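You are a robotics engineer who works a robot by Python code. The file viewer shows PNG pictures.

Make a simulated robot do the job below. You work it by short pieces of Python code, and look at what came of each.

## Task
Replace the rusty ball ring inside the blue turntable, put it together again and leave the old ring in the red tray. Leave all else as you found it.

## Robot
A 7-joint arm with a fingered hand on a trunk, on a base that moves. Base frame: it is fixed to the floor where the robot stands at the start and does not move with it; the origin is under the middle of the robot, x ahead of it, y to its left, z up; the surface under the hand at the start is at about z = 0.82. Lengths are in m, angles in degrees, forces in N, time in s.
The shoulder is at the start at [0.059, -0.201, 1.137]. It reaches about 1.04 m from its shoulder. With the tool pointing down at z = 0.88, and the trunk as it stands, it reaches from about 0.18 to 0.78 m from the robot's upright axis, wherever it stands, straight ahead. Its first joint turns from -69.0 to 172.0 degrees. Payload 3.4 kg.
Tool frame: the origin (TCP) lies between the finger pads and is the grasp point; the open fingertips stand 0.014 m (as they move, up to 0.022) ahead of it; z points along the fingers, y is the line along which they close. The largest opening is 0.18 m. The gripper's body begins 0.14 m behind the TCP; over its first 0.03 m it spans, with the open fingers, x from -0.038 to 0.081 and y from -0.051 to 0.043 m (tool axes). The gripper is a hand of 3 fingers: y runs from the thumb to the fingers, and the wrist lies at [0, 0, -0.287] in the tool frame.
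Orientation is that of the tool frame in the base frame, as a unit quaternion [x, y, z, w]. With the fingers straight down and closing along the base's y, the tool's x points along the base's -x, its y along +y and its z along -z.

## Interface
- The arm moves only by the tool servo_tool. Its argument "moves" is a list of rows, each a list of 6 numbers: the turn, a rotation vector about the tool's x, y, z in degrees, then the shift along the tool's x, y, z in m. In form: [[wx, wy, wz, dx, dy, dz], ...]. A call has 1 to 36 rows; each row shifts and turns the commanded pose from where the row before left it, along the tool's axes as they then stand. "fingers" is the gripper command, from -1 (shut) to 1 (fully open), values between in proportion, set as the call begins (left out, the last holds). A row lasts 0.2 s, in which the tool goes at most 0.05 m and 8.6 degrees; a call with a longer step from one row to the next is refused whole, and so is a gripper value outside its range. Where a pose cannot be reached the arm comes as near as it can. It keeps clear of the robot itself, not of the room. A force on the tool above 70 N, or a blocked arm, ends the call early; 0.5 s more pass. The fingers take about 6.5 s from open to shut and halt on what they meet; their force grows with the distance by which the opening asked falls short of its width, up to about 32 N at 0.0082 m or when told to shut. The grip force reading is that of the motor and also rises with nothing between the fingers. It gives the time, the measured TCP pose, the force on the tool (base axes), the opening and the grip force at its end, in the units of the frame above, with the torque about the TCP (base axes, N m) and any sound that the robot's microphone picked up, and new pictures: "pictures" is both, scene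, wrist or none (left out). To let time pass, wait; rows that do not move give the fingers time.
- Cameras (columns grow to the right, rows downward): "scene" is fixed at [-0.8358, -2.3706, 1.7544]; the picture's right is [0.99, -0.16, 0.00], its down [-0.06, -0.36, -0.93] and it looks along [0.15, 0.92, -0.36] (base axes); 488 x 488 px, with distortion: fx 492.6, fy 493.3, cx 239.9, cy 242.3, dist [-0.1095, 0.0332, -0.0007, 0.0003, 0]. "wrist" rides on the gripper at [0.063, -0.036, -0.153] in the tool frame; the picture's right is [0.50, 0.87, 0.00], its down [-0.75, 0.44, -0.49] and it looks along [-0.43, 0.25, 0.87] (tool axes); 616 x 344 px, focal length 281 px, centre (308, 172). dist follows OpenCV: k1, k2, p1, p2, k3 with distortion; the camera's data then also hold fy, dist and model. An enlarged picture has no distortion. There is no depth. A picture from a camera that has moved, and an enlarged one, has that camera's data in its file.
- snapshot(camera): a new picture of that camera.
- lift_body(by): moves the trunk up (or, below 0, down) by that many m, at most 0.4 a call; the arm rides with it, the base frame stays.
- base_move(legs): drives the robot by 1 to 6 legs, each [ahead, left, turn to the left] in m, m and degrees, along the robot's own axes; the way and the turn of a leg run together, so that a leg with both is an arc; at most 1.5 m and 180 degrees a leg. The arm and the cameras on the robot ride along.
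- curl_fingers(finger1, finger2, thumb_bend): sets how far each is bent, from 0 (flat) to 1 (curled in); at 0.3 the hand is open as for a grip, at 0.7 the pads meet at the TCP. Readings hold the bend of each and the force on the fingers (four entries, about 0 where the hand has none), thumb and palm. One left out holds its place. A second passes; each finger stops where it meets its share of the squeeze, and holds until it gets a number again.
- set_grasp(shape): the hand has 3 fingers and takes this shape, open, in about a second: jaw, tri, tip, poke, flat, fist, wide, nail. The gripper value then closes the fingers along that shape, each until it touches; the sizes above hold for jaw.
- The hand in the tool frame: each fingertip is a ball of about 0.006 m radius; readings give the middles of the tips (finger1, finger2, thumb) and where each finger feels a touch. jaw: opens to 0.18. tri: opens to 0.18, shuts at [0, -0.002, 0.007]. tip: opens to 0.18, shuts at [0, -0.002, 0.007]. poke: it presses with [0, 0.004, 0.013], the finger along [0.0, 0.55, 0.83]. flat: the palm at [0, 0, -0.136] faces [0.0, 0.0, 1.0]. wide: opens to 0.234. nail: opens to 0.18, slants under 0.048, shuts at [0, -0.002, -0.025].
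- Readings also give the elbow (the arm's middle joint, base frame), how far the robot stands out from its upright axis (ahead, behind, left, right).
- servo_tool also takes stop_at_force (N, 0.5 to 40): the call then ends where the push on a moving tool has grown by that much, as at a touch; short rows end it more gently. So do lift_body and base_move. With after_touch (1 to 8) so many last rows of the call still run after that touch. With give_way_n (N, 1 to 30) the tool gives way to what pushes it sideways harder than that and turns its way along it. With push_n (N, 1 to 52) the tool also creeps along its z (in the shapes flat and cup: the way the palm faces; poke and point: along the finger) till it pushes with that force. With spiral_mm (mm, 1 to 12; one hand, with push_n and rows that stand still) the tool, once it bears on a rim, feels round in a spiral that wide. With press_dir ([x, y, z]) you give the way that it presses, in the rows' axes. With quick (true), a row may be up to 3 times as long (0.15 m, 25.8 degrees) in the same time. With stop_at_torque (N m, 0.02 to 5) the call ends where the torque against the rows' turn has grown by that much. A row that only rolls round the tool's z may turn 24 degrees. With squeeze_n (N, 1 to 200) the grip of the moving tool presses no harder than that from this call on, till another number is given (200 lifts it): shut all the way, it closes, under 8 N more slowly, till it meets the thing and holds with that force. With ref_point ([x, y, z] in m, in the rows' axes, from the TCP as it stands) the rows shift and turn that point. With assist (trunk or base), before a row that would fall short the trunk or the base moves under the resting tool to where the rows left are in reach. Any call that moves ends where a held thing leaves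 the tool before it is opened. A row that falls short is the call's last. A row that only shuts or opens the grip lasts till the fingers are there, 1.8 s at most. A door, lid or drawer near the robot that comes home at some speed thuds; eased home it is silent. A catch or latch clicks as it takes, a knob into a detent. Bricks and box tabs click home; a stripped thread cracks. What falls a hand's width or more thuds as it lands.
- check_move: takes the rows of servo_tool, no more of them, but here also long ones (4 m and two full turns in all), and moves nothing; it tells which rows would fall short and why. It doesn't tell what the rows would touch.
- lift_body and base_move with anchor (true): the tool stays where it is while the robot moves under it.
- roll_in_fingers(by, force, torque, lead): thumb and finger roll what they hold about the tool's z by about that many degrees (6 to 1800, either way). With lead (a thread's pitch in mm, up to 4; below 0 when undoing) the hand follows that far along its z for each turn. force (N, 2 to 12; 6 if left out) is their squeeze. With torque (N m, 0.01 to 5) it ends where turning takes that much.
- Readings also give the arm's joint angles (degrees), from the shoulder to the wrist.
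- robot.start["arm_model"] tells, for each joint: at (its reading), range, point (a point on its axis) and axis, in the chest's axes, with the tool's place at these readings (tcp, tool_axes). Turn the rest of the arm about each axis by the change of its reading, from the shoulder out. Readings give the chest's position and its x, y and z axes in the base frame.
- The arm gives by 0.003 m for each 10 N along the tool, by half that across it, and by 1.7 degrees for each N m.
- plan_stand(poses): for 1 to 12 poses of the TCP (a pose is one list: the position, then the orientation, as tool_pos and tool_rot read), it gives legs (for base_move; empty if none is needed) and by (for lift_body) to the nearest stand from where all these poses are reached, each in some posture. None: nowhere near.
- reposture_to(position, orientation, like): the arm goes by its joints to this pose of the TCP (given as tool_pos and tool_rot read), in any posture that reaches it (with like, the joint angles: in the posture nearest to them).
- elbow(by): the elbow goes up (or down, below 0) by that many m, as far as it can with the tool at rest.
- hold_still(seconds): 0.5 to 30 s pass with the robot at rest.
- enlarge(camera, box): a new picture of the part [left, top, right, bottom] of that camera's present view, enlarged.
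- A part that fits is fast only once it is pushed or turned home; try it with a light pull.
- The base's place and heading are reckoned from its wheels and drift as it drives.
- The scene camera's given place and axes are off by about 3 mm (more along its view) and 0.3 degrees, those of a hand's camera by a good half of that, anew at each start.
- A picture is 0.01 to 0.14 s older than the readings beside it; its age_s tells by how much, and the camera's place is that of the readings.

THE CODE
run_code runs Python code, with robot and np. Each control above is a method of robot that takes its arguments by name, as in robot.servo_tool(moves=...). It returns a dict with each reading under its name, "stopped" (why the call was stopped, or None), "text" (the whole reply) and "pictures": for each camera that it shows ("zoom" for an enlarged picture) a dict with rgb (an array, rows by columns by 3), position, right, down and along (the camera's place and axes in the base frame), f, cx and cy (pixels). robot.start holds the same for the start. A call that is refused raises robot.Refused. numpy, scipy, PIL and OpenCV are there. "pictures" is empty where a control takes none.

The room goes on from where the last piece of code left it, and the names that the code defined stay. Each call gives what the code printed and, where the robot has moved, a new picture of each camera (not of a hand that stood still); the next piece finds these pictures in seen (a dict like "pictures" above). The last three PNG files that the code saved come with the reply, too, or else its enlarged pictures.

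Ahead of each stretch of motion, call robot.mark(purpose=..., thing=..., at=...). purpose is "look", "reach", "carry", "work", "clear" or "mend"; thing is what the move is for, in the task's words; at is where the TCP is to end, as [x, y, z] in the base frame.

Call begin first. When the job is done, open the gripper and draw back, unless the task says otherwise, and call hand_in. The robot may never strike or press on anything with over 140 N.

Request:
begin()

```text
The code runs in /workdir/runs/start0.
time: 0.0
tool_pos: [0.4435, 0.0479, 1.0003]
tool_rot: [0.0, 1.0, 0.0, -0.001]
wrist_force: [-0.8, -1.1, -0.3]
wrist_torque: [0.01, 0.0, 0.02]
gripper_width: 0.1798
grip_force: 0.1
shape: jaw
bend: [0.3, 0.3, 0.3]
finger forces: [0.0, 0.0, 0.0, 0.0, 0.0, 0.1]
fingertips: [[0.0824, 0.0485, 0.008], [-0.0839, 0.048, 0.0075], [0.0002, -0.096, 0.0073]]
joint angles: [104.1, 18.1, -75.0, 98.9, -81.0, 105.8, 172.9]
elbow: [0.43, -0.2936, 1.1878]
trunk travel left (down, up): [-0.245, 0.297]
robot x, y, heading: [0.0022, -0.001, 0.2]
stands out: [0.552, 0.256, 0.238, 0.364]
chest position: [0.0429, -0.0024, 1.1376]
chest axes: [[0.991, 0.0003, -0.1335], [0.0, 1.0, 0.0024], [0.1335, -0.0024, 0.991]]
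at 0 s; pictures: scene, wrist
```

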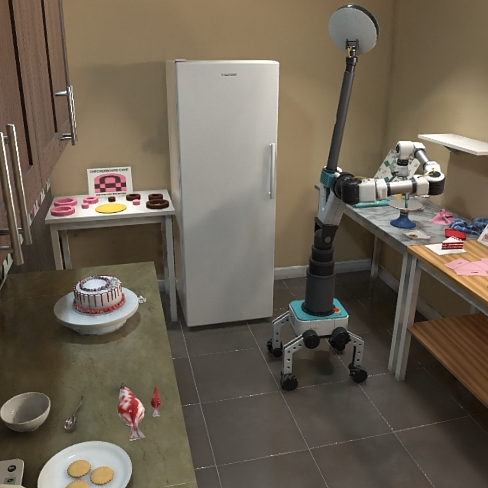

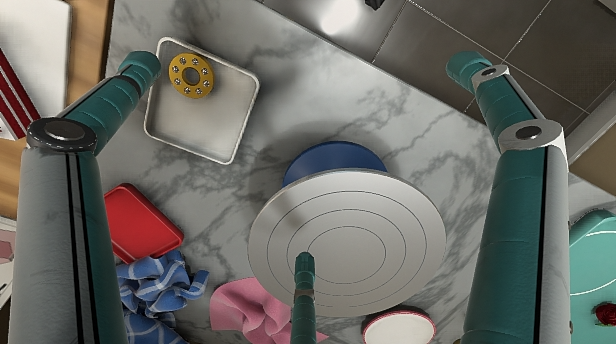

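```python
import json
from PIL import Image
print({k:v for k,v in robot.start.items() if k not in('pictures','text')})
for k,p in robot.start['pictures'].items(): print(k,{a:b for a,b in p.items() if a!='rgb'})
z=robot.enlarge(camera='scene',box=[360,160,480,280])
print({a:b for a,b in z['pictures']['zoom'].items() if a!='rgb'}, z['pictures']['zoom']['rgb'].shape)
z1=robot.enlarge(camera='wrist',box=[130,25,270,170])
z2=robot.enlarge(camera='wrist',box=[230,120,460,344])
```

```text
{'stopped': None, 'time': 0.0, 'tool_pos': [0.4435, 0.0479, 1.0003], 'tool_rot': [0.0, 1.0, 0.0, -0.001], 'wrist_force': [-0.8, -1.1, -0.3], 'wrist_torque': [0.01, 0.0, 0.02], 'gripper_width': 0.1798, 'grip_force': 0.1, 'shape': 'jaw', 'bend': [0.3, 0.3, 0.3], 'finger forces': [0.0, 0.0, 0.0, 0.0, 0.0, 0.1], 'fingertips': [[0.0824, 0.0485, 0.008], [-0.0839, 0.048, 0.0075], [0.0002, -0.096, 0.0073]], 'joint angles': [104.1, 18.1, -75.0, 98.9, -81.0, 105.8, 172.9], 'elbow': [0.43, -0.2936, 1.1878], 'trunk travel left (down, up)': [-0.245, 0.297], 'robot x, y, heading': [0.0022, -0.001, 0.2], 'stands out': [0.552, 0.256, 0.238, 0.364], 'chest position': [0.0429, -0.0024, 1.1376], 'chest axes': [[0.991, 0.0003, -0.1335], [0.0, 1.0, 0.0024], [0.1335, -0.0024, 0.991]], 'arm_model': {'at': [104.09, 18.12, -74.98, 98.91, -80.98, 105.82, 172.86], 'range': [[-66.0, 170.0], [-23.0, 147.0], [-147.0, 147.0], [2.0, 144.0], [-164.0, 164.0], [-115.0, 115.0], [-172.0, 172.0]], 'point': [[0.0154, -0.1233, 0.0005], [0.0154, -0.1982, 0.0006], [0.1217, -0.2341, 0.0279], [0.377, -0.2883, 0.1018], [0.4166, -0.1849, 0.143], [0.3712, 0.0542, 0.2022], [0.3787, 0.054, 0.1477]], 'axis': [[-0.0003, -1.0, 0.0024], [0.2473, -0.0024, -0.9689], [0.9208, -0.3107, 0.2358], [-0.317, -0.2439, 0.9165], [0.0818, 0.9557, 0.2827],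 [-0.9829, 0.1243, -0.1358], [0.1364, -0.0039, -0.9906]], 'slides': [False, False, False, False, False, False, False], 'tcp': [0.4104, 0.0531, -0.0823], 'tool_axes': [[-0.9907, 0.0001, -0.1364], [0.0006, 1.0, -0.0038], [0.1364, -0.0039, -0.9906]]}}
scene {'position': array([-0.8358, -2.3706,  1.7544]), 'right': array([ 0.9868, -0.162 ,  0.    ]), 'down': array([-0.0583, -0.3551, -0.933 ]), 'along': array([ 0.1511,  0.9207, -0.3599]), 'f': 492.6, 'cx': 239.9, 'cy': 242.3, 'fy': 493.3, 'dist': array([-0.1095,  0.0332, -0.0007,  0.0003,  0.    ]), 'model': 'radial', 'age_s': 0.042}
wrist {'position': array([0.3812, 0.0125, 1.1538]), 'right': array([-4.986e-01,  8.668e-01, -2.000e-04]), 'down': array([0.7543, 0.4341, 0.4926]), 'along': array([ 0.427 ,  0.2455, -0.8703]), 'f': 280.8, 'cx': 308.0, 'cy': 172.0, 'age_s': 0.037}
{'position': array([-0.8358, -2.3706,  1.7544]), 'right': array([ 0.9868, -0.162 ,  0.    ]), 'down': array([-0.0583, -0.3551, -0.933 ]), 'along': array([ 0.1511,  0.9207, -0.3599]), 'f': 1908.5, 'cx': -468.5, 'cy': 332.4, 'age_s': 0.042} (488, 488, 3)
at 0 s; pictures: 002_zoom.png, 003_zoom.png, 004_zoom.png
```

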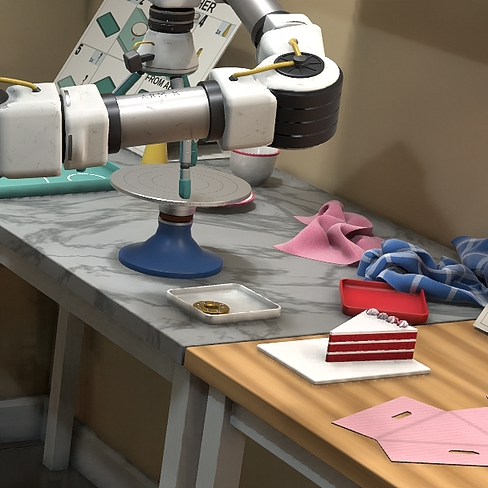

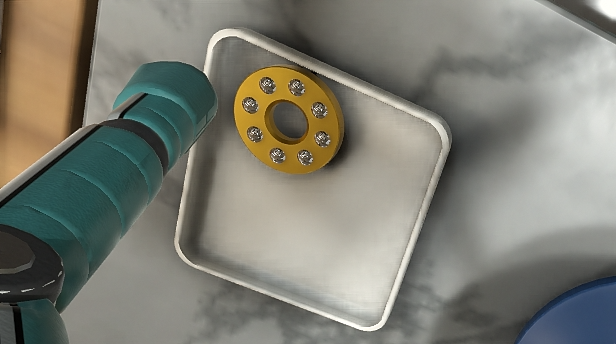

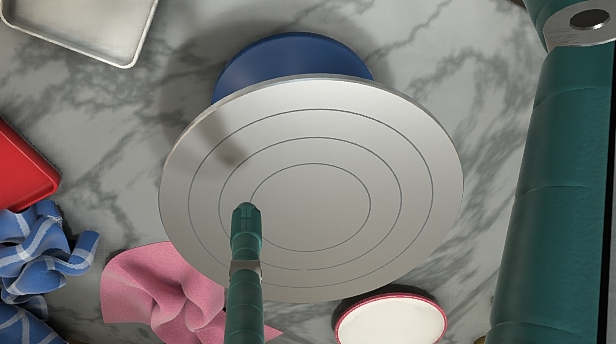

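```python
import os
print(os.listdir('.'))
W0=robot.start['pictures']['wrist']; S0=robot.start['pictures']['scene']
Zs=z['pictures']['zoom']; Zring=z1['pictures']['zoom']; Zplate=z2['pictures']['zoom']
a=robot.enlarge(camera='scene',box=[383,192,427,236])['pictures']['zoom']
b=robot.enlarge(camera='scene',box=[393,201,415,223])['pictures']['zoom']
c=robot.enlarge(camera='scene',box=[395,220,435,250])['pictures']['zoom']
Zs_a,Zs_b,Zs_c=a,b,c
for n,p in zip('abc',(a,b,c)):
    im=Image.fromarray(p['rgb']); im.resize((im.width*2,im.height*2),Image.LANCZOS).save(n+'.png'); print(p['f'],p['cx'],p['cy'],im.size)
```

```text
['now.json', '.link', '.new', '.mark', '.shown', 'printed.txt', 'pics']
5250.3 -1539.2 549.6 (488, 488)
7267.5 -2207.0 695.3 (488, 488)
5777.5 -1838.8 330.7 (488, 488)
at 0 s; pictures: a.png, b.png, c.png
```

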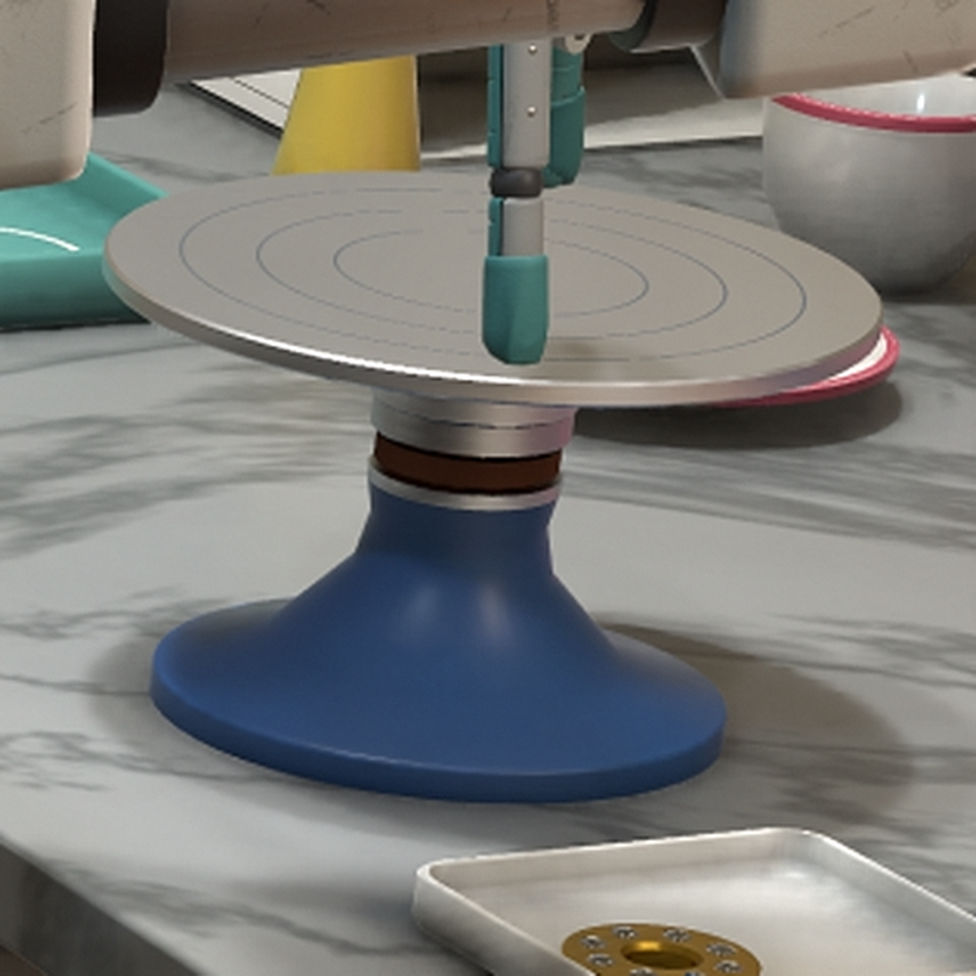

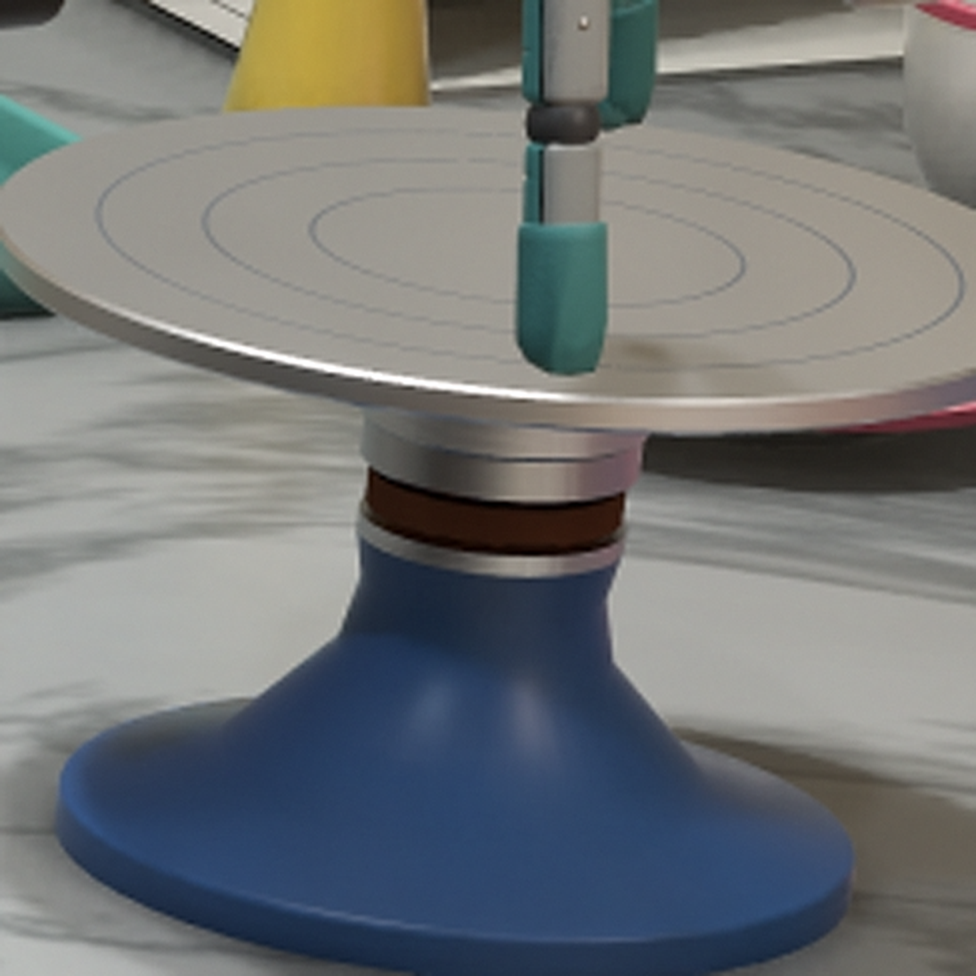

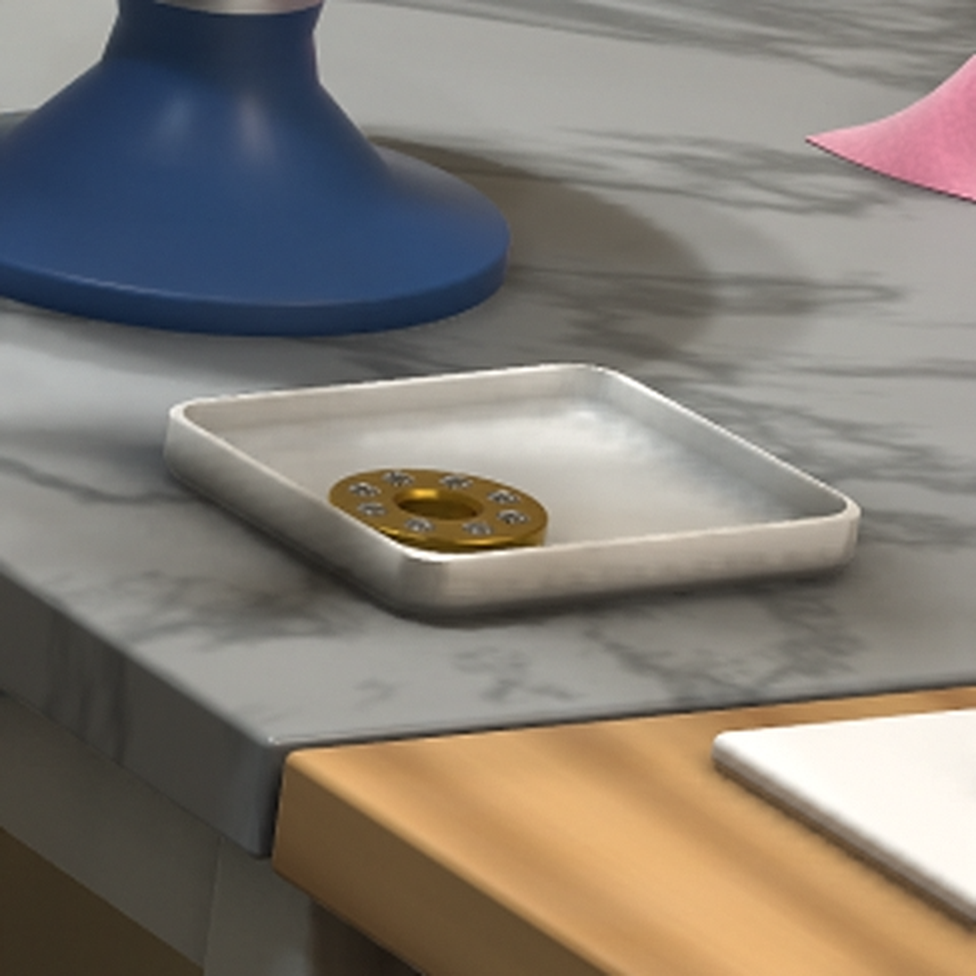

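```python
import cv2
from scipy.optimize import least_squares
from scipy.spatial.transform import Rotation as R
def ray(p,u,v):
    d=p['along']+p['right']*(u-p['cx'])/p['f']+p['down']*(v-p['cy'])/p.get('fy',p['f'])
    return d/np.linalg.norm(d)
def onz(p,u,v,z):
    d=ray(p,u,v); return p['position']+d*(z-p['position'][2])/d[2]
def proj(p,X):
    X=np.asarray(X,float)-p['position']; w=X@p['along']
    return np.stack([p['cx']+p['f']*(X@p['right'])/w,p['cy']+p.get('fy',p['f'])*(X@p['down'])/w],-1)
def tri(*obs):
    A=np.zeros((3,3));b=np.zeros(3)
    for p,u,v in obs:
        d=ray(p,u,v);M=np.eye(3)-np.outer(d,d);A+=M;b+=M@p['position']
    X=np.linalg.solve(A,b)
    return X,[np.linalg.norm(np.cross(X-p['position'],ray(p,u,v))) for p,u,v in obs]
def circ(c,r,n=120):
    t=np.linspace(0,2*np.pi,n); return np.stack([c[0]+r*np.cos(t),c[1]+r*np.sin(t),np.full(n,c[2])],1)
def fitc(P):
    P=np.asarray(P)[:,:2];A=np.c_[2*P,np.ones(len(P))];s=np.linalg.lstsq(A,(P**2).sum(1),rcond=None)[0]
    r=np.sqrt(s[2]+s[0]**2+s[1]**2);return s[:2],r,np.abs(np.linalg.norm(P-s[:2],axis=1)-r).max()
np.set_printoptions(precision=4,suppress=True)
print('plate centre',tri((Zs_a,491/2,274/2),(Zplate,310,208)))
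print('ring centre',tri((Zs_c,439/2,504/2),(Zring,286,121)))
for zz in (0.93,0.94,0.95,0.96):
    pts=[(159,200),(462,185),(310,79),(310,303),(200,118),(420,111)]
    print(zz,fitc([onz(Zplate,u,v,zz) for u,v in pts]))
    pts=[(105,250),(883,308),(350,171),(600,385),(300,349),(700,209)]
    print(zz,fitc([onz(Zs_a,u/2,v/2,zz) for u,v in pts]))
def show(p,name,s=2,curves=(),pts=()):
    im=cv2.resize(p['rgb'],None,fx=s,fy=s,interpolation=cv2.INTER_CUBIC).copy()
    for C in curves:
        q=(proj(p,C)+0.5)*s-0.5
        cv2.polylines(im,[np.round(q*16).astype(np.int32)],False,(0,255,0),1,cv2.LINE_AA,4)
    for X in pts:
        q=(proj(p,X)+0.5)*s-0.5; cv2.drawMarker(im,tuple(int(x) for x in q),(255,0,255),cv2.MARKER_CROSS,12,1)
    Image.fromarray(im).save(name)
show(W0,'w.png',2); show(Zplate,'p.png',2)
```

```text
plate centre (array([0.5515, 0.1553, 0.9439]), [np.float64(0.0010359482160317058), np.float64(0.0010359482160319366)])
ring centre (array([ 0.4983, -0.0695,  0.8336]), [np.float64(0.0007753126230003707), np.float64(0.0007753126230004802)])
0.93 (array([0.5642, 0.1649]), np.float64(0.10791527977967148), np.float64(0.0012476621655345965))
0.93 (array([0.5767, 0.1997]), np.float64(0.10169472348068052), np.float64(0.0007230577764936047))
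0.94 (array([0.556 , 0.1581]), np.float64(0.10309332804688891), np.float64(0.0011919131858401655))
0.94 (array([0.5595, 0.1685]), np.float64(0.10046116303088766), np.float64(0.0007142870611095004))
0.95 (array([0.5479, 0.1513]), np.float64(0.09827137631410729), np.float64(0.0011361642061485516))
0.95 (array([0.5424, 0.1373]), np.float64(0.09922760258109861), np.float64(0.0007055163457221902))
0.96 (array([0.5397, 0.1445]), np.float64(0.09344942458132562), np.float64(0.0010804152264564104))
0.96 (array([0.5253, 0.1061]), np.float64(0.09799404213130754), np.float64(0.0006967456303360736))
at 0 s; pictures: w.png, p.png
```

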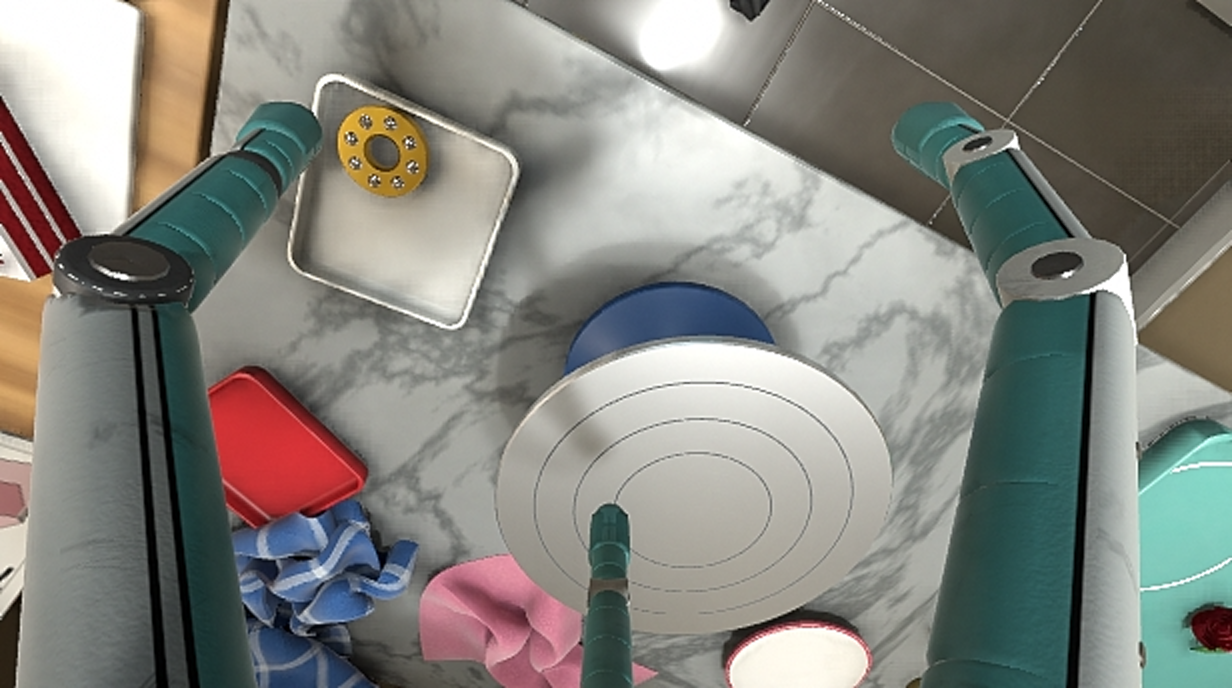

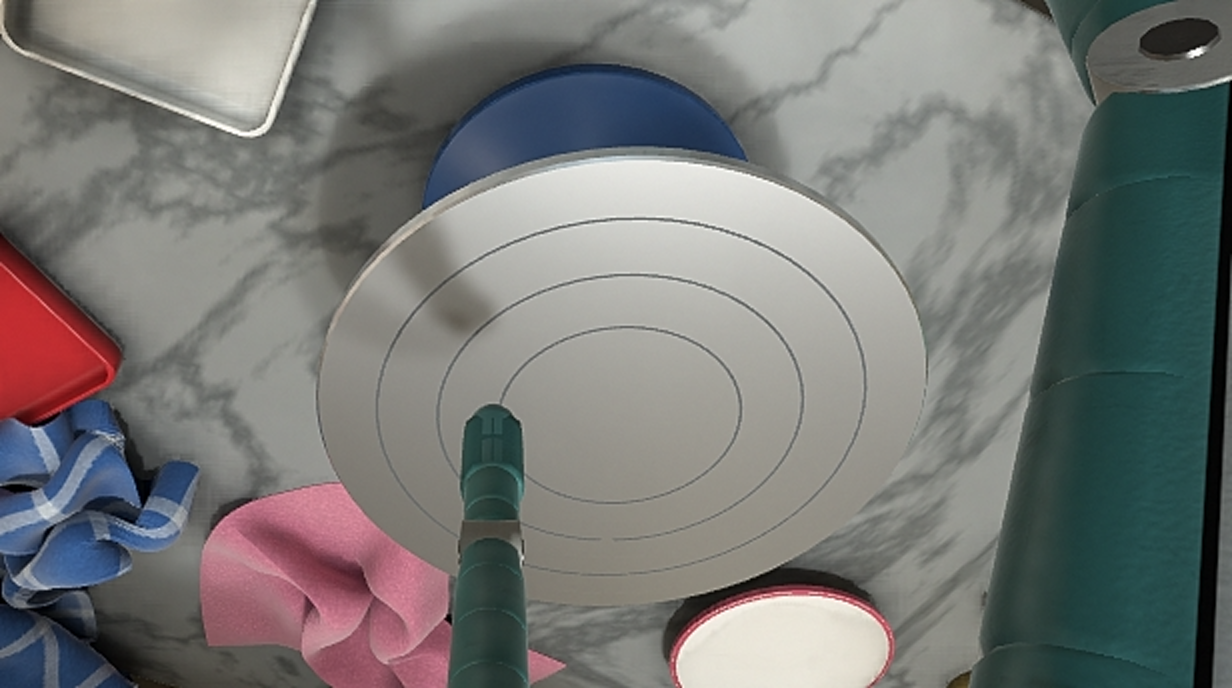

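```python
def ortho(p,z,x0=0.3,x1=1.1,y0=-0.35,y1=0.85,res=0.00125,grid=True):
    xs=np.arange(x1,x0,-res); ys=np.arange(y1,y0,-res)
    X,Y=np.meshgrid(xs,ys,indexing='ij'); P=np.stack([X,Y,np.full_like(X,z)],-1)
    q=proj(p,P).astype(np.float32)
    im=cv2.remap(p['rgb'],q[...,0],q[...,1],cv2.INTER_CUBIC)
    if grid:
        g=0.1 if grid is True else grid
        for x in np.arange(np.ceil(x0/g)*g,x1,g):
            r=int(round((x1-x)/res)); cv2.line(im,(0,r),(im.shape[1],r),(0,255,0),1); cv2.putText(im,'%.2f'%x,(2,r-2),0,0.4,(255,255,0),1)
        for y in np.arange(np.ceil(y0/g)*g,y1,g):
            c=int(round((y1-y)/res)); cv2.line(im,(c,0),(c,im.shape[0]),(0,255,0),1); cv2.putText(im,'%.2f'%y,(c+2,12),0,0.4,(255,255,0),1)
    return im
Image.fromarray(ortho(W0,0.82)).save('o1.png'); Image.fromarray(ortho(Zs,0.82)).save('o2.png')
# finger geometry (thumb plane x=0 in the tool frame)
Wt=dict(position=np.array([0.063,-0.036,-0.153]),right=np.array([0.5,0.866,0]),down=np.array([-0.7543,0.4341,-0.4926]),along=np.array([-0.427,0.2455,0.8703]),f=280.8,cx=308,cy=172)
for nm,(u,v),x in [('mid',(63,130),0.012),('dist',(129,84),0.006),('tip',(143,63),0.0)]:
    d=ray(Wt,u,v); print(nm,Wt['position']+d*(x-0.063)/d[0])
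# heights of the stack: near-side points
C=np.array([0.551,0.154]); 
def hgt(p,u,v,r,C=C):
    d=ray(p,u,v); o=p['position']; a=d[:2]@d[:2]; b=2*d[:2]@(o[:2]-C); c=(o[:2]-C)@(o[:2]-C)-r*r
    t=(-b-np.sqrt(b*b-4*a*c))/(2*a); return o+t*d
for nm,u,v,r in [('plate top',510,396,.1),('plate bot',508,425,.1),('line',497,459,.026),('hub bot',494,500,.026),('ring bot',490,553,.025),('seat bot',487,577,.025),('foot top',450,938,.075)]:
    print(nm,hgt(Zs_b,u/2,v/2,r))
print(hgt(Zs_a,435/2,797/2,.075))
```

```text
mid [ 0.012  -0.0751 -0.0888]
dist [ 0.006  -0.0855 -0.0383]
tip [ 0.     -0.0996  0.0033]
plate top [0.5038 0.0659 0.944 ]
plate bot [0.504  0.0657 0.9383]
line [0.5386 0.1311 0.9096]
hub bot [0.539  0.1309 0.9013]
ring bot [0.5399 0.1316 0.8903]
seat bot [0.5399 0.1316 0.8854]
foot top [0.5173 0.087  0.8278]
[0.5179 0.0867 0.8209]
at 0 s; pictures: o1.png, o2.png
```

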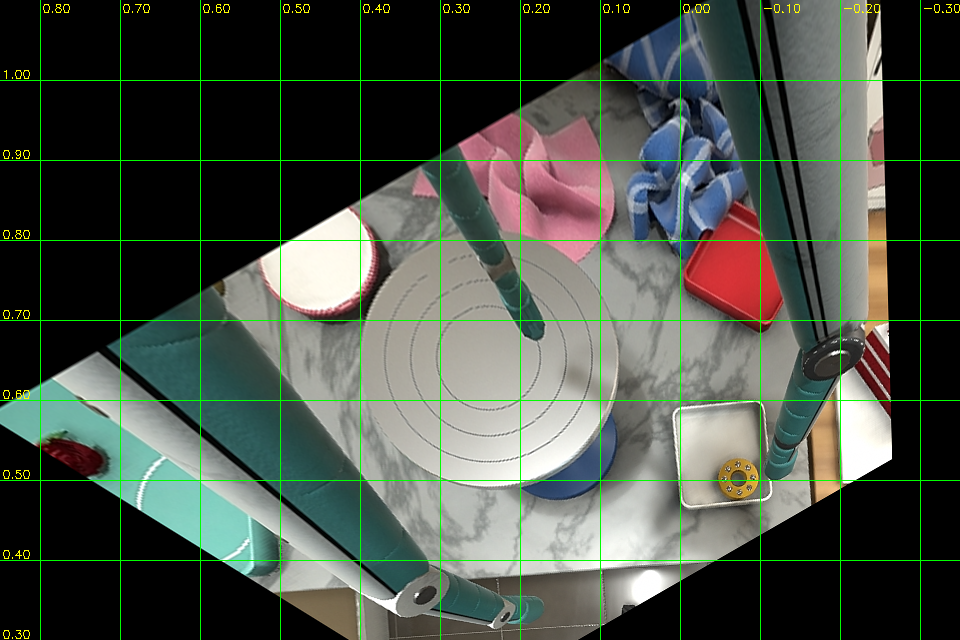

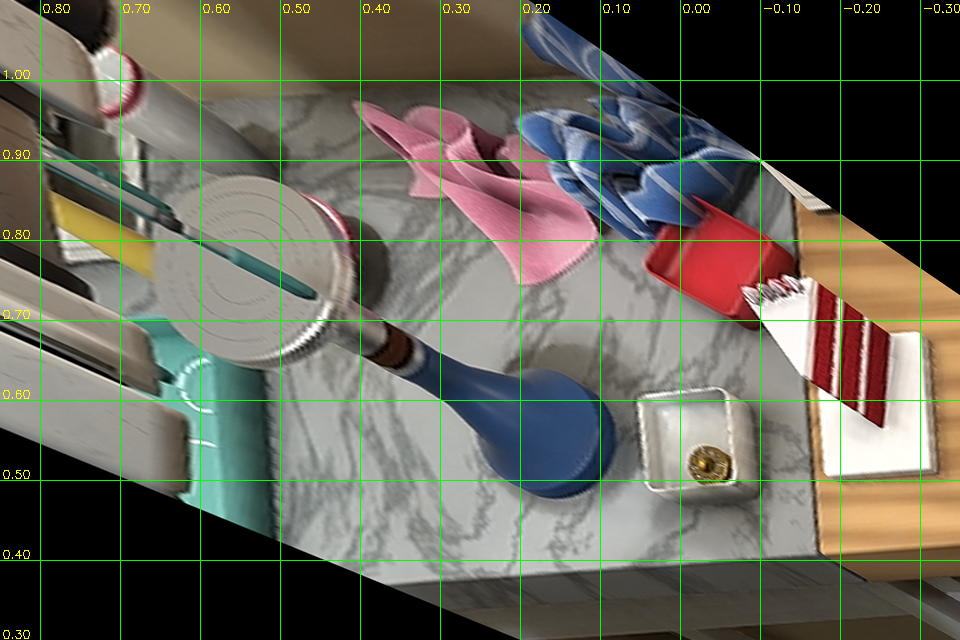

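```python
st=dict(robot.start)
def upd(r,verbose=True):
    global st
    st=r
    if verbose:
        for k in ('stopped','time','tool_pos','tool_rot','wrist_force','wrist_torque','gripper_width','grip_force','finger forces','fingertips','joint angles'):
            print(k,r.get(k),end='; ')
        print()
        ex={k:v for k,v in r.items() if k not in robot.start and k not in('text','pictures')}
        if ex: print(ex)
    return r
def down(yaw=0): # tool straight down, turned by yaw about base z
    return R.from_euler('z',yaw,degrees=True)*R.from_quat([0,1,0,0])
def plan(wps,rot=None,step=0.035,rad=0.03,astep=7.5,p0=None,r0=None,rspan=(0,1),ease=True):
    p0=np.array(st['tool_pos'] if p0 is None else p0,float); r0=R.from_quat(st['tool_rot']) if r0 is None else r0
    rot=r0 if rot is None else rot
    P=[p0]+[np.array(w,float) for w in wps]; D=[P[0]]
    for i in range(1,len(P)-1):
        a,b,c=P[i-1],P[i],P[i+1]; la,lc=np.linalg.norm(a-b),np.linalg.norm(c-b)
        k=min(rad,la/2,lc/2); s=b+(a-b)/la*k; e=b+(c-b)/lc*k
        for t in np.linspace(0,1,12): D.append((1-t)**2*s+2*t*(1-t)*b+t*t*e)
    D.append(P[-1]); D=np.array(D); S=np.r_[0,np.cumsum(np.linalg.norm(np.diff(D,axis=0),axis=1))]
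    rv=(r0.inv()*rot).as_rotvec(); ang=np.degrees(np.linalg.norm(rv))
    n=max(1,int(np.ceil(max(S[-1]/step,ang/astep/(rspan[1]-rspan[0])))))
    w=np.r_[0.35,0.7,np.ones(max(n-2,0)),0.7,0.3] if (ease and n>=2) else np.ones(n)
    T=np.cumsum(w)/w.sum(); rows=[]; pp,rp=p0,r0
    for t in T:
        p=np.array([np.interp(t*S[-1],S,D[:,j]) for j in range(3)])
        r=r0*R.from_rotvec(rv*np.clip((t-rspan[0])/(rspan[1]-rspan[0]),0,1))
        rows.append([float(x) for x in np.r_[np.degrees((rp.inv()*r).as_rotvec()),rp.inv().apply(p-pp)]]); pp,rp=p,r
    return rows
def chk(wps,rot=None,**k):
    r=robot.check_move(moves=plan(wps,rot,**k)); print(r['text'])
chk([[0.551,0.154,0.98],[0.551,0.154,0.94],[0.551,0.154,1.03],[0.52,0.37,1.03],[0.52,0.37,0.86]],down(0))
chk([[0.551,0.154,0.98],[0.5,-0.07,0.98],[0.5,-0.07,0.84]],down(0))
chk([[0.551,0.154,0.98],[0.76,-0.07,0.98],[0.76,-0.07,0.84]],down(0))
for y in (-30,30,60):
    print(y);chk([[0.551,0.154,0.98],[0.551,0.154,0.94],[0.551,0.154,1.03],[0.52,0.37,1.03],[0.52,0.37,0.86]],down(y),rspan=(0,0.25))
```

```text
would fall short: row 13, 14, 15 (row 13: joint 2 at its end (1 is at the shoulder); short by 0.023 m and 0.0 degrees; no clear posture reaches the last pose from here; it does with the base 0.071 m ahead and 0.071 to the left; it does with the tool turned by [15.0, 0.0, 0.0] degrees about the base axes; with assist the robot looks for a place from which the rows are in reach)
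fingertips at the last pose, as now bent (base frame): [[0.436, 0.42, 0.854], [0.602, 0.42, 0.854], [0.519, 0.276, 0.854]]
every row is in reach
fingertips at the last pose, as now bent (base frame): [[0.416, -0.021, 0.834], [0.582, -0.021, 0.834], [0.499, -0.165, 0.834]]
every row is in reach
fingertips at the last pose, as now bent (base frame): [[0.675, -0.021, 0.834], [0.841, -0.021, 0.834], [0.758, -0.165, 0.834]]
-30
would fall short: row 12, 13, 14, 15, 17, 18, 19, 20 (row 12: the arm would meet the robot's body; short by 0.007 m and 0.0 degrees; no clear posture reaches the last pose from here; it does with the base 0.071 m ahead and 0.071 to the left; it does with the tool turned by [14.0, 4.0, 0.0] degrees about the base axes; with assist the robot looks for a place from which the rows are in reach)
fingertips at the last pose, as now bent (base frame): [[0.471, 0.455, 0.854], [0.615, 0.372, 0.854], [0.471, 0.288, 0.854]]
30
would fall short: row 13, 14, 15 (row 13: joint 2 at its end (1 is at the shoulder); short by 0.023 m and 0.0 degrees; no clear posture reaches the last pose from here; it does with the base 0.071 m ahead and 0.071 to the left; it does with the tool turned by [14.0, -4.0, 0.0] degrees about the base axes; with assist the robot looks for a place from which the rows are in reach)
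fingertips at the last pose, as now bent (base frame): [[0.423, 0.372, 0.854], [0.566, 0.454, 0.854], [0.567, 0.288, 0.854]]
60
would fall short: row 22, 23, 24, 25, 26 (row 22: joint 2 at its end (1 is at the shoulder); short by 0.004 m and 0.0 degrees; no clear posture reaches the last pose from here; it does with the base 0.071 m ahead and 0.071 to the left; it does with the tool turned by [14.0, 4.0, 0.0] degrees about the base axes; with assist the robot looks for a place from which the rows are in reach)
fingertips at the last pose, as now bent (base frame): [[0.436, 0.323, 0.854], [0.519, 0.467, 0.854], [0.602, 0.323, 0.854]]
at 0 s; pictures: scene, wrist
```

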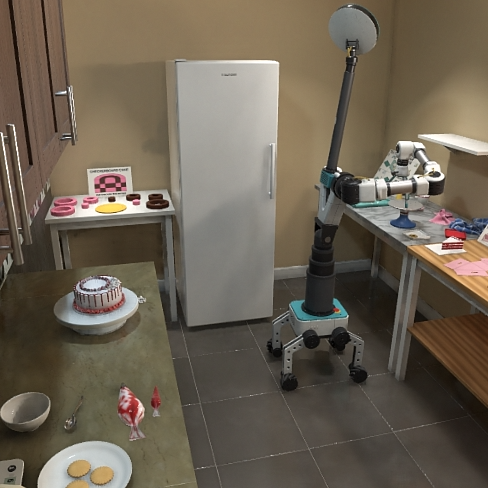

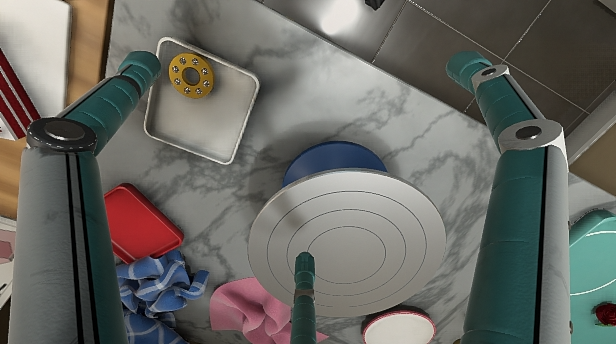

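```python
def pose(p,yaw=0): return [float(x) for x in list(p)+list(down(yaw).as_quat())]
ps=[pose([0.551,0.154,0.94]),pose([0.551,0.154,1.05]),pose([0.52,0.38,1.05]),pose([0.52,0.38,0.85]),pose([0.5,-0.07,0.83]),pose([0.77,-0.07,0.83]),pose([0.77,-0.07,0.95])]
r=robot.plan_stand(poses=ps); print(r['text'] if r else r)
ps[2]=pose([0.52,0.42,1.05]);ps[3]=pose([0.52,0.42,0.85])
r=robot.plan_stand(poses=ps); print(r['text'] if r else r)
a=robot.enlarge(camera='scene',box=[250,230,430,410])
a=robot.enlarge(camera='scene',box=[300,130,440,270])
```

```text
legs: [[0.15, 0.15, 0.0]]
by: 0.0
legs: [[0.15, 0.15, 0.0]]
by: 0.0
at 0 s; pictures: scene, wrist, 017_zoom.png, 018_zoom.png
```

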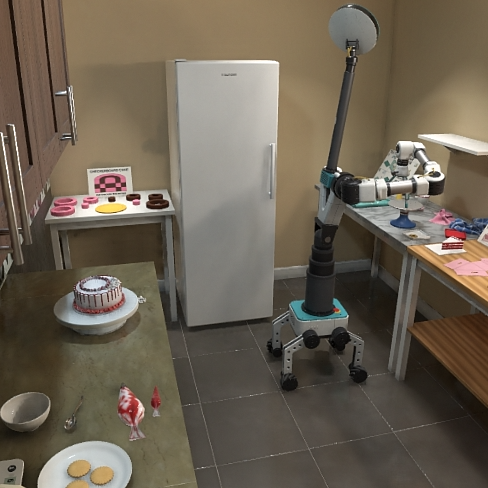

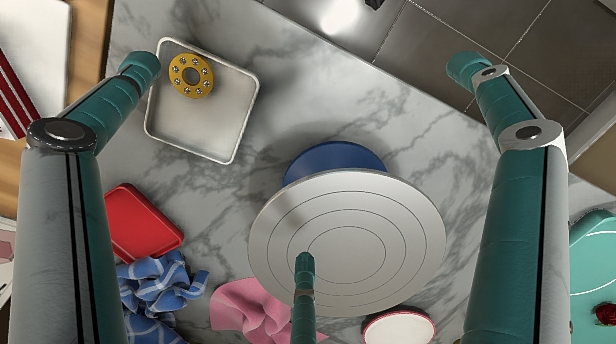

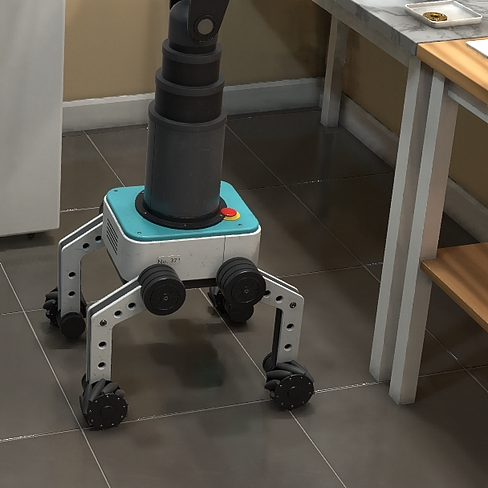

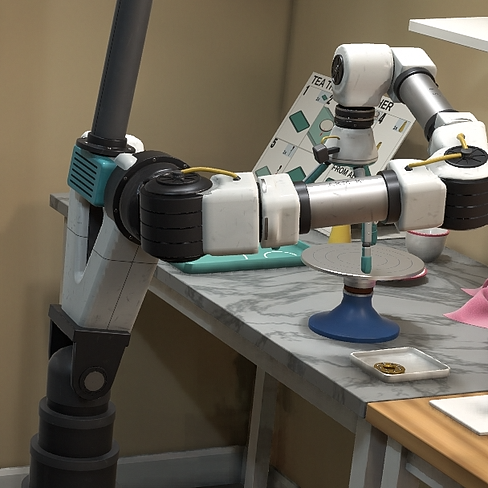

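```python
for sh in ([0.107,0.106,0],[0.107,0.15,0],[0.07,0.15,0]):
    sh=np.array(sh); print('=== ',sh)
    for wps in ([[0.551,0.154,0.98],[0.551,0.154,0.94],[0.551,0.154,1.05],[0.52,0.39,1.05],[0.52,0.39,0.85]],
            [[0.551,0.154,0.98],[0.5,-0.07,0.98],[0.5,-0.07,0.81]],[[0.551,0.154,0.98],[0.77,-0.07,0.98],[0.77,-0.07,0.82]]):
        r=robot.check_move(moves=plan([np.array(w)-sh for w in wps],down(0))); print(r['text'].split('\n')[0])
```

```text
===  [0.107 0.106 0.   ]
every row is in reach
every row is in reach
every row is in reach
===  [0.107 0.15  0.   ]
every row is in reach
every row is in reach
every row is in reach
===  [0.07 0.15 0.  ]
every row is in reach
every row is in reach
every row is in reach
at 0 s; pictures: scene, wrist
```

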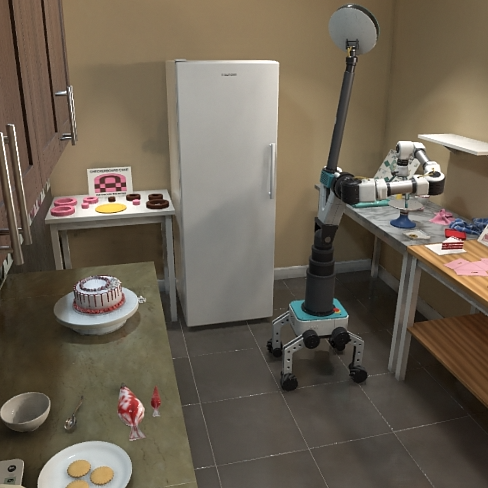

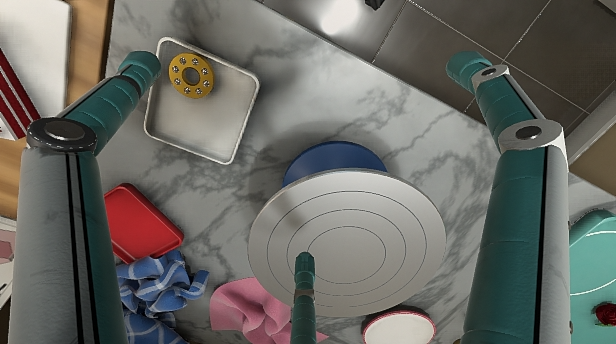

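```python
robot.mark(purpose='reach',thing='turntable plate',at=[0.551,0.154,0.94])
r=upd(robot.base_move(legs=[[0.107,0.106,0]]))
r=upd(robot.set_grasp(shape='wide'))
print(r['text'])
W1=robot.snapshot(camera='wrist')['pictures']['wrist']
show(W1,'w.png',2,[circ([0.551,0.154,0.944],0.1)])
Z1=robot.enlarge(camera='scene',box=[370,165,440,235])['pictures']['zoom']
show(Z1,'s.png',2,pts=[np.array(st['tool_pos'])+R.from_quat(st['tool_rot']).apply(t) for t in st['fingertips']])
```

```text
stopped None; time 2.0; tool_pos [0.5536, 0.1521, 0.9997]; tool_rot [0.003, 1.0, 0.001, -0.001]; wrist_force [-0.1, -0.5, -0.1]; wrist_torque [0.01, -0.01, 0.0]; gripper_width 0.1798; grip_force 0.1; finger forces [0.1, 0.0, 0.0, 0.0, 0.0, 0.0]; fingertips [[0.0824, 0.0485, 0.008], [-0.0839, 0.048, 0.0075], [0.0002, -0.096, 0.0073]]; joint angles [104.1, 18.1, -75.0, 98.8, -81.0, 105.8, 172.8]; 
stopped None; time 2.9; tool_pos [0.5529, 0.1531, 0.9996]; tool_rot [0.003, 1.0, 0.001, -0.001]; wrist_force [-0.6, -0.7, -0.2]; wrist_torque [0.0, 0.0, 0.01]; gripper_width 0.2332; grip_force 0.1; finger forces [0.0, 0.0, 0.1, 0.1, 0.0, 0.0]; fingertips [[0.1071, 0.0624, -0.0099], [-0.1073, 0.0623, -0.0106], [0.0006, -0.1248, -0.0102]]; joint angles [104.1, 18.1, -75.0, 98.8, -81.0, 105.8, 172.8]; 
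time: 2.9
tool_pos: [0.5529, 0.1531, 0.9996]
tool_rot: [0.003, 1.0, 0.001, -0.001]
wrist_force: [-0.6, -0.7, -0.2]
wrist_torque: [0.0, 0.0, 0.01]
gripper_width: 0.2332
grip_force: 0.1
shape: wide
bend: [0.11, 0.11, 0.31]
finger forces: [0.0, 0.0, 0.1, 0.1, 0.0, 0.0]
fingertips: [[0.1071, 0.0624, -0.0099], [-0.1073, 0.0623, -0.0106], [0.0006, -0.1248, -0.0102]]
joint angles: [104.1, 18.1, -75.0, 98.8, -81.0, 105.8, 172.8]
elbow: [0.5363, -0.1916, 1.1876]
trunk travel left (down, up): [-0.245, 0.297]
robot x, y, heading: [0.1091, 0.1084, -0.6]
stands out: [0.56, 0.258, 0.242, 0.364]
chest position: [0.1533, 0.1046, 1.1382]
chest axes: [[0.991, -0.0067, -0.1335], [0.0071, 1.0, 0.0023], [0.1335, -0.0032, 0.991]]
at 3 s; pictures: scene, wrist, w.png, s.png
```

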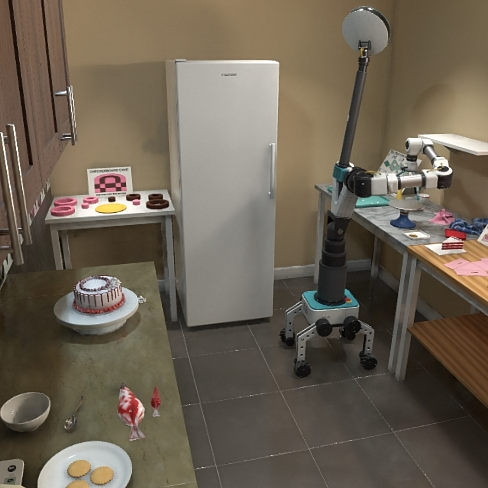

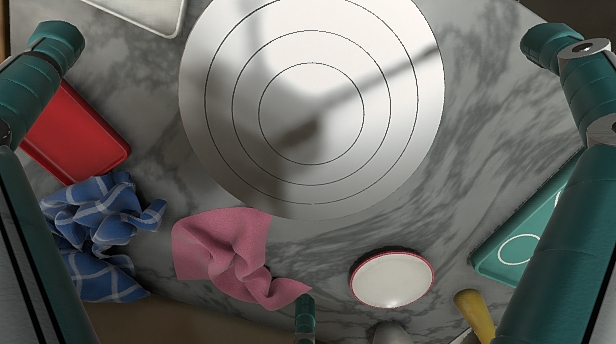

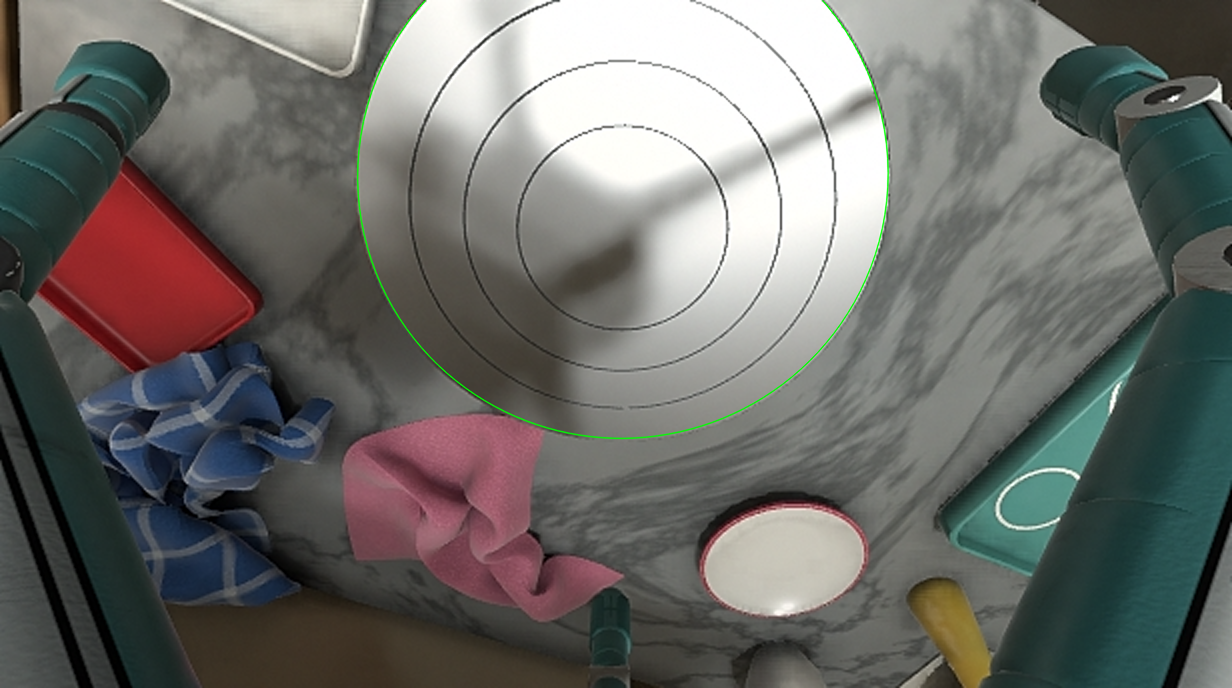

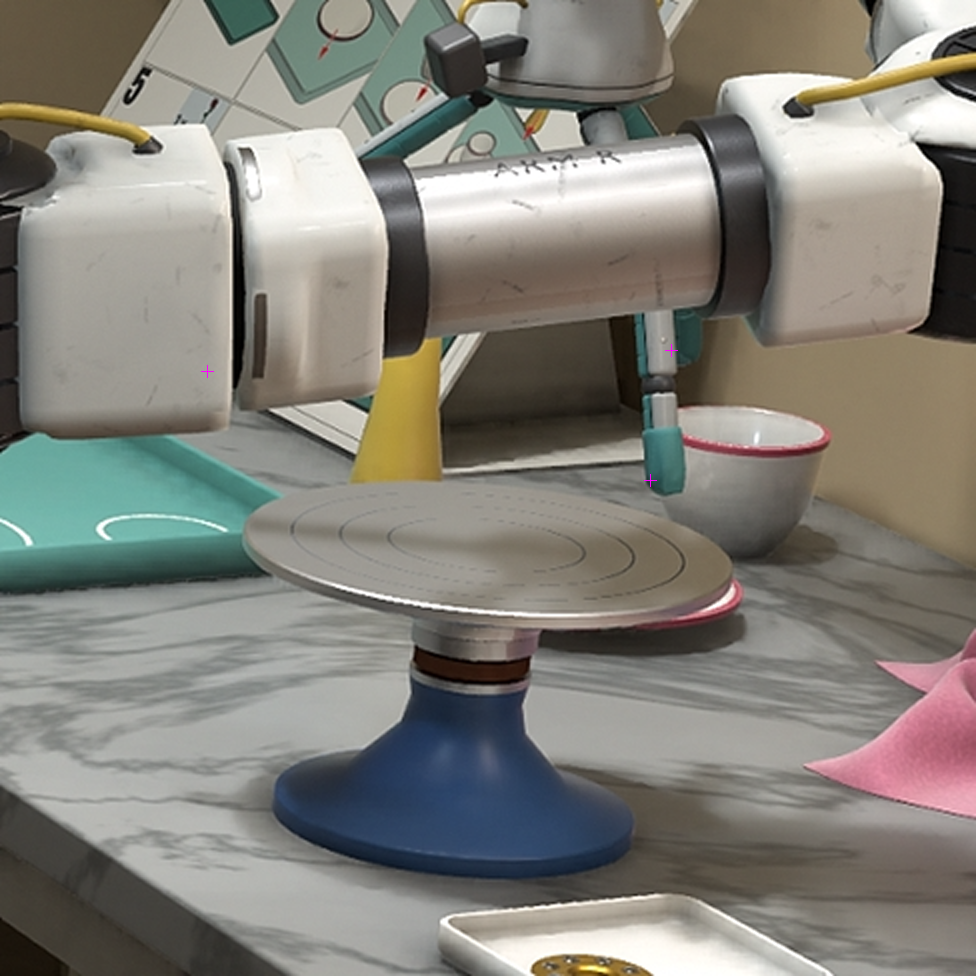

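```python
from scipy.ndimage import map_coordinates, gaussian_filter
def tips(s=None):
    s=s or st; return np.array(s['tool_pos'])+R.from_quat(s['tool_rot']).apply(s['fingertips'])
print((proj(Zs_a,tips(robot.start))+.5)*2-.5, (proj(Z1,tips())+.5)*2-.5)
def edgefit(p,c,r,w=0.004,mode='dark',chan=None,n=180,arc=None,thr=0.0006,sig=0.8):
    g=p['rgb'].astype(float); g=g.mean(2) if chan is None else chan(g); g=gaussian_filter(g,sig)
    out=[]
    for t in (np.linspace(0,2*np.pi,n,endpoint=False) if arc is None else np.radians(np.linspace(*arc,n))):
        rr=np.linspace(r-w,r+w,81); P=np.stack([c[0]+rr*np.cos(t),c[1]+rr*np.sin(t),np.full(81,c[2])],1); q=proj(p,P)
        if q.min()<1 or q[:,0].max()>g.shape[1]-2 or q[:,1].max()>g.shape[0]-2: continue
        v=map_coordinates(g,[q[:,1],q[:,0]],order=3,prefilter=False)
        s={'dark':lambda:-(v-np.linspace(v[0],v[-1],81)),'edge':lambda:np.abs(np.gradient(v)),'fall':lambda:-np.gradient(v),'rise':lambda:np.gradient(v)}[mode]()
        out.append(P[np.argmax(s)])
    out=np.array(out); best=None; rng=np.random.default_rng(0)
    for i in range(400):
        cc,rr,_=fitc(out[rng.choice(len(out),3,replace=False)]); inl=np.abs(np.linalg.norm(out[:,:2]-cc,axis=1)-rr)<thr
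        if best is None or inl.sum()>best.sum(): best=inl
    cc,rr,e=fitc(out[best]); return cc,round(float(rr),5),int(best.sum()),len(out)
for zz in (0.938,0.944,0.95):
  for p in (W0,W1):
    c0=onz(p,*proj(p,[0.551,0.154,0.944]),zz)
    print(zz,[edgefit(p,c0,r) for r in (0.06,0.08)])
```

```text
[[-68.2949 194.9115]
 [531.4767 166.0796]
 [492.4836 338.4189]] [[207.1539 371.5102]
 [671.0937 350.896 ]
 [650.9681 480.1824]]
0.938 [(array([0.5568, 0.1594]), 0.06266, 116, 180), (array([0.5568, 0.1594]), 0.08355, 102, 180)]
0.938 [(array([0.5536, 0.1555]), 0.06265, 180, 180), (array([0.5536, 0.1555]), 0.08347, 96, 160)]
0.944 [(array([0.552 , 0.1554]), 0.06101, 160, 180), (array([0.552 , 0.1554]), 0.08136, 164, 180)]
0.944 [(array([0.5519, 0.1545]), 0.06095, 180, 180), (array([0.552 , 0.1545]), 0.08124, 156, 156)]
0.95 [(array([0.5471, 0.1514]), 0.05931, 166, 180), (array([0.5472, 0.1514]), 0.07913, 166, 180)]
0.95 [(array([0.5502, 0.1534]), 0.0592, 180, 180), (array([0.5503, 0.1534]), 0.07893, 152, 152)]
at 3 s; pictures: none, as the robot has not moved
```

```python
def go(wps,rot=None,fingers=None,pictures='wrist',extra=0,servo={},**k):
    rows=plan(wps,rot,**k)+[[0]*6]*extra
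    kw=dict(servo)
    if fingers is not None: kw['fingers']=float(fingers)
    if pictures: kw['pictures']=pictures
    return upd(robot.servo_tool(moves=rows,**kw))
robot.mark(purpose='reach',thing='turntable plate',at=[0.551,0.154,0.940])
r=go([[0.551,0.154,0.940]],down(0),step=0.02)
W2=robot.snapshot(camera='wrist')['pictures']['wrist']
for zz in (0.941,0.944,0.947,0.95):
  for p in (W1,W2):
    c0=onz(p,*proj(p,[0.551,0.154,0.946]),zz)
    print(zz,[edgefit(p,c0,r) for r in (0.04,0.06,0.08)])
Z2=robot.enlarge(camera='scene',box=[375,180,435,240])['pictures']['zoom']
show(Z2,'s.png',2,pts=tips()); show(W2,'w.png',2,[circ([0.551,0.154,0.946],0.1)],pts=tips())
```

```text
stopped None; time 5.1; tool_pos [0.5496, 0.1539, 0.9407]; tool_rot [-0.001, 1.0, 0.0, -0.002]; wrist_force [-0.7, 0.5, -0.2]; wrist_torque [-0.01, 0.04, -0.02]; gripper_width 0.2331; grip_force 0.0; finger forces [0.0, 0.1, 0.0, 0.1, 0.0, 0.0]; fingertips [[0.1071, 0.0624, -0.0099], [-0.1073, 0.0623, -0.0106], [0.0006, -0.1248, -0.0102]]; joint angles [104.9, 19.9, -84.8, 102.1, -81.6, 96.1, 172.5]; 
{"joints allow a turn about the tool's z of": [0.0, -340.0]}
0.941 [(array([0.5528, 0.155 ]), 0.0412, 180, 180), (array([0.5528, 0.155 ]), 0.06182, 180, 180), (array([0.5528, 0.155 ]), 0.08238, 159, 159)]
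0.941 [(array([0.5531, 0.1552]), 0.0415, 180, 180), (array([0.5532, 0.1552]), 0.06224, 180, 180), (array([0.5532, 0.1553]), 0.08296, 159, 159)]
0.944 [(array([0.5519, 0.1544]), 0.04062, 180, 180), (array([0.5519, 0.1545]), 0.06095, 180, 180), (array([0.552 , 0.1545]), 0.08125, 157, 157)]
0.944 [(array([0.5519, 0.1545]), 0.04069, 180, 180), (array([0.5519, 0.1545]), 0.06102, 180, 180), (array([0.552 , 0.1546]), 0.08136, 157, 157)]
0.947 [(array([0.5511, 0.1539]), 0.04004, 180, 180), (array([0.5511, 0.1539]), 0.06008, 180, 180), (array([0.5511, 0.154 ]), 0.08009, 155, 155)]
0.947 [(array([0.5507, 0.1538]), 0.03987, 180, 180), (array([0.5507, 0.1538]), 0.05981, 180, 180), (array([0.5508, 0.1539]), 0.07974, 155, 155)]
0.95 [(array([0.5502, 0.1533]), 0.03945, 180, 180), (array([0.5502, 0.1534]), 0.05921, 180, 180), (array([0.5503, 0.1534]), 0.07893, 153, 153)]
0.95 [(array([0.5494, 0.153 ]), 0.03906, 180, 180), (array([0.5494, 0.1531]), 0.05859, 180, 180), (array([0.5495, 0.1531]), 0.07811, 151, 151)]
at 5 s; pictures: scene, wrist, s.png, w.png
```

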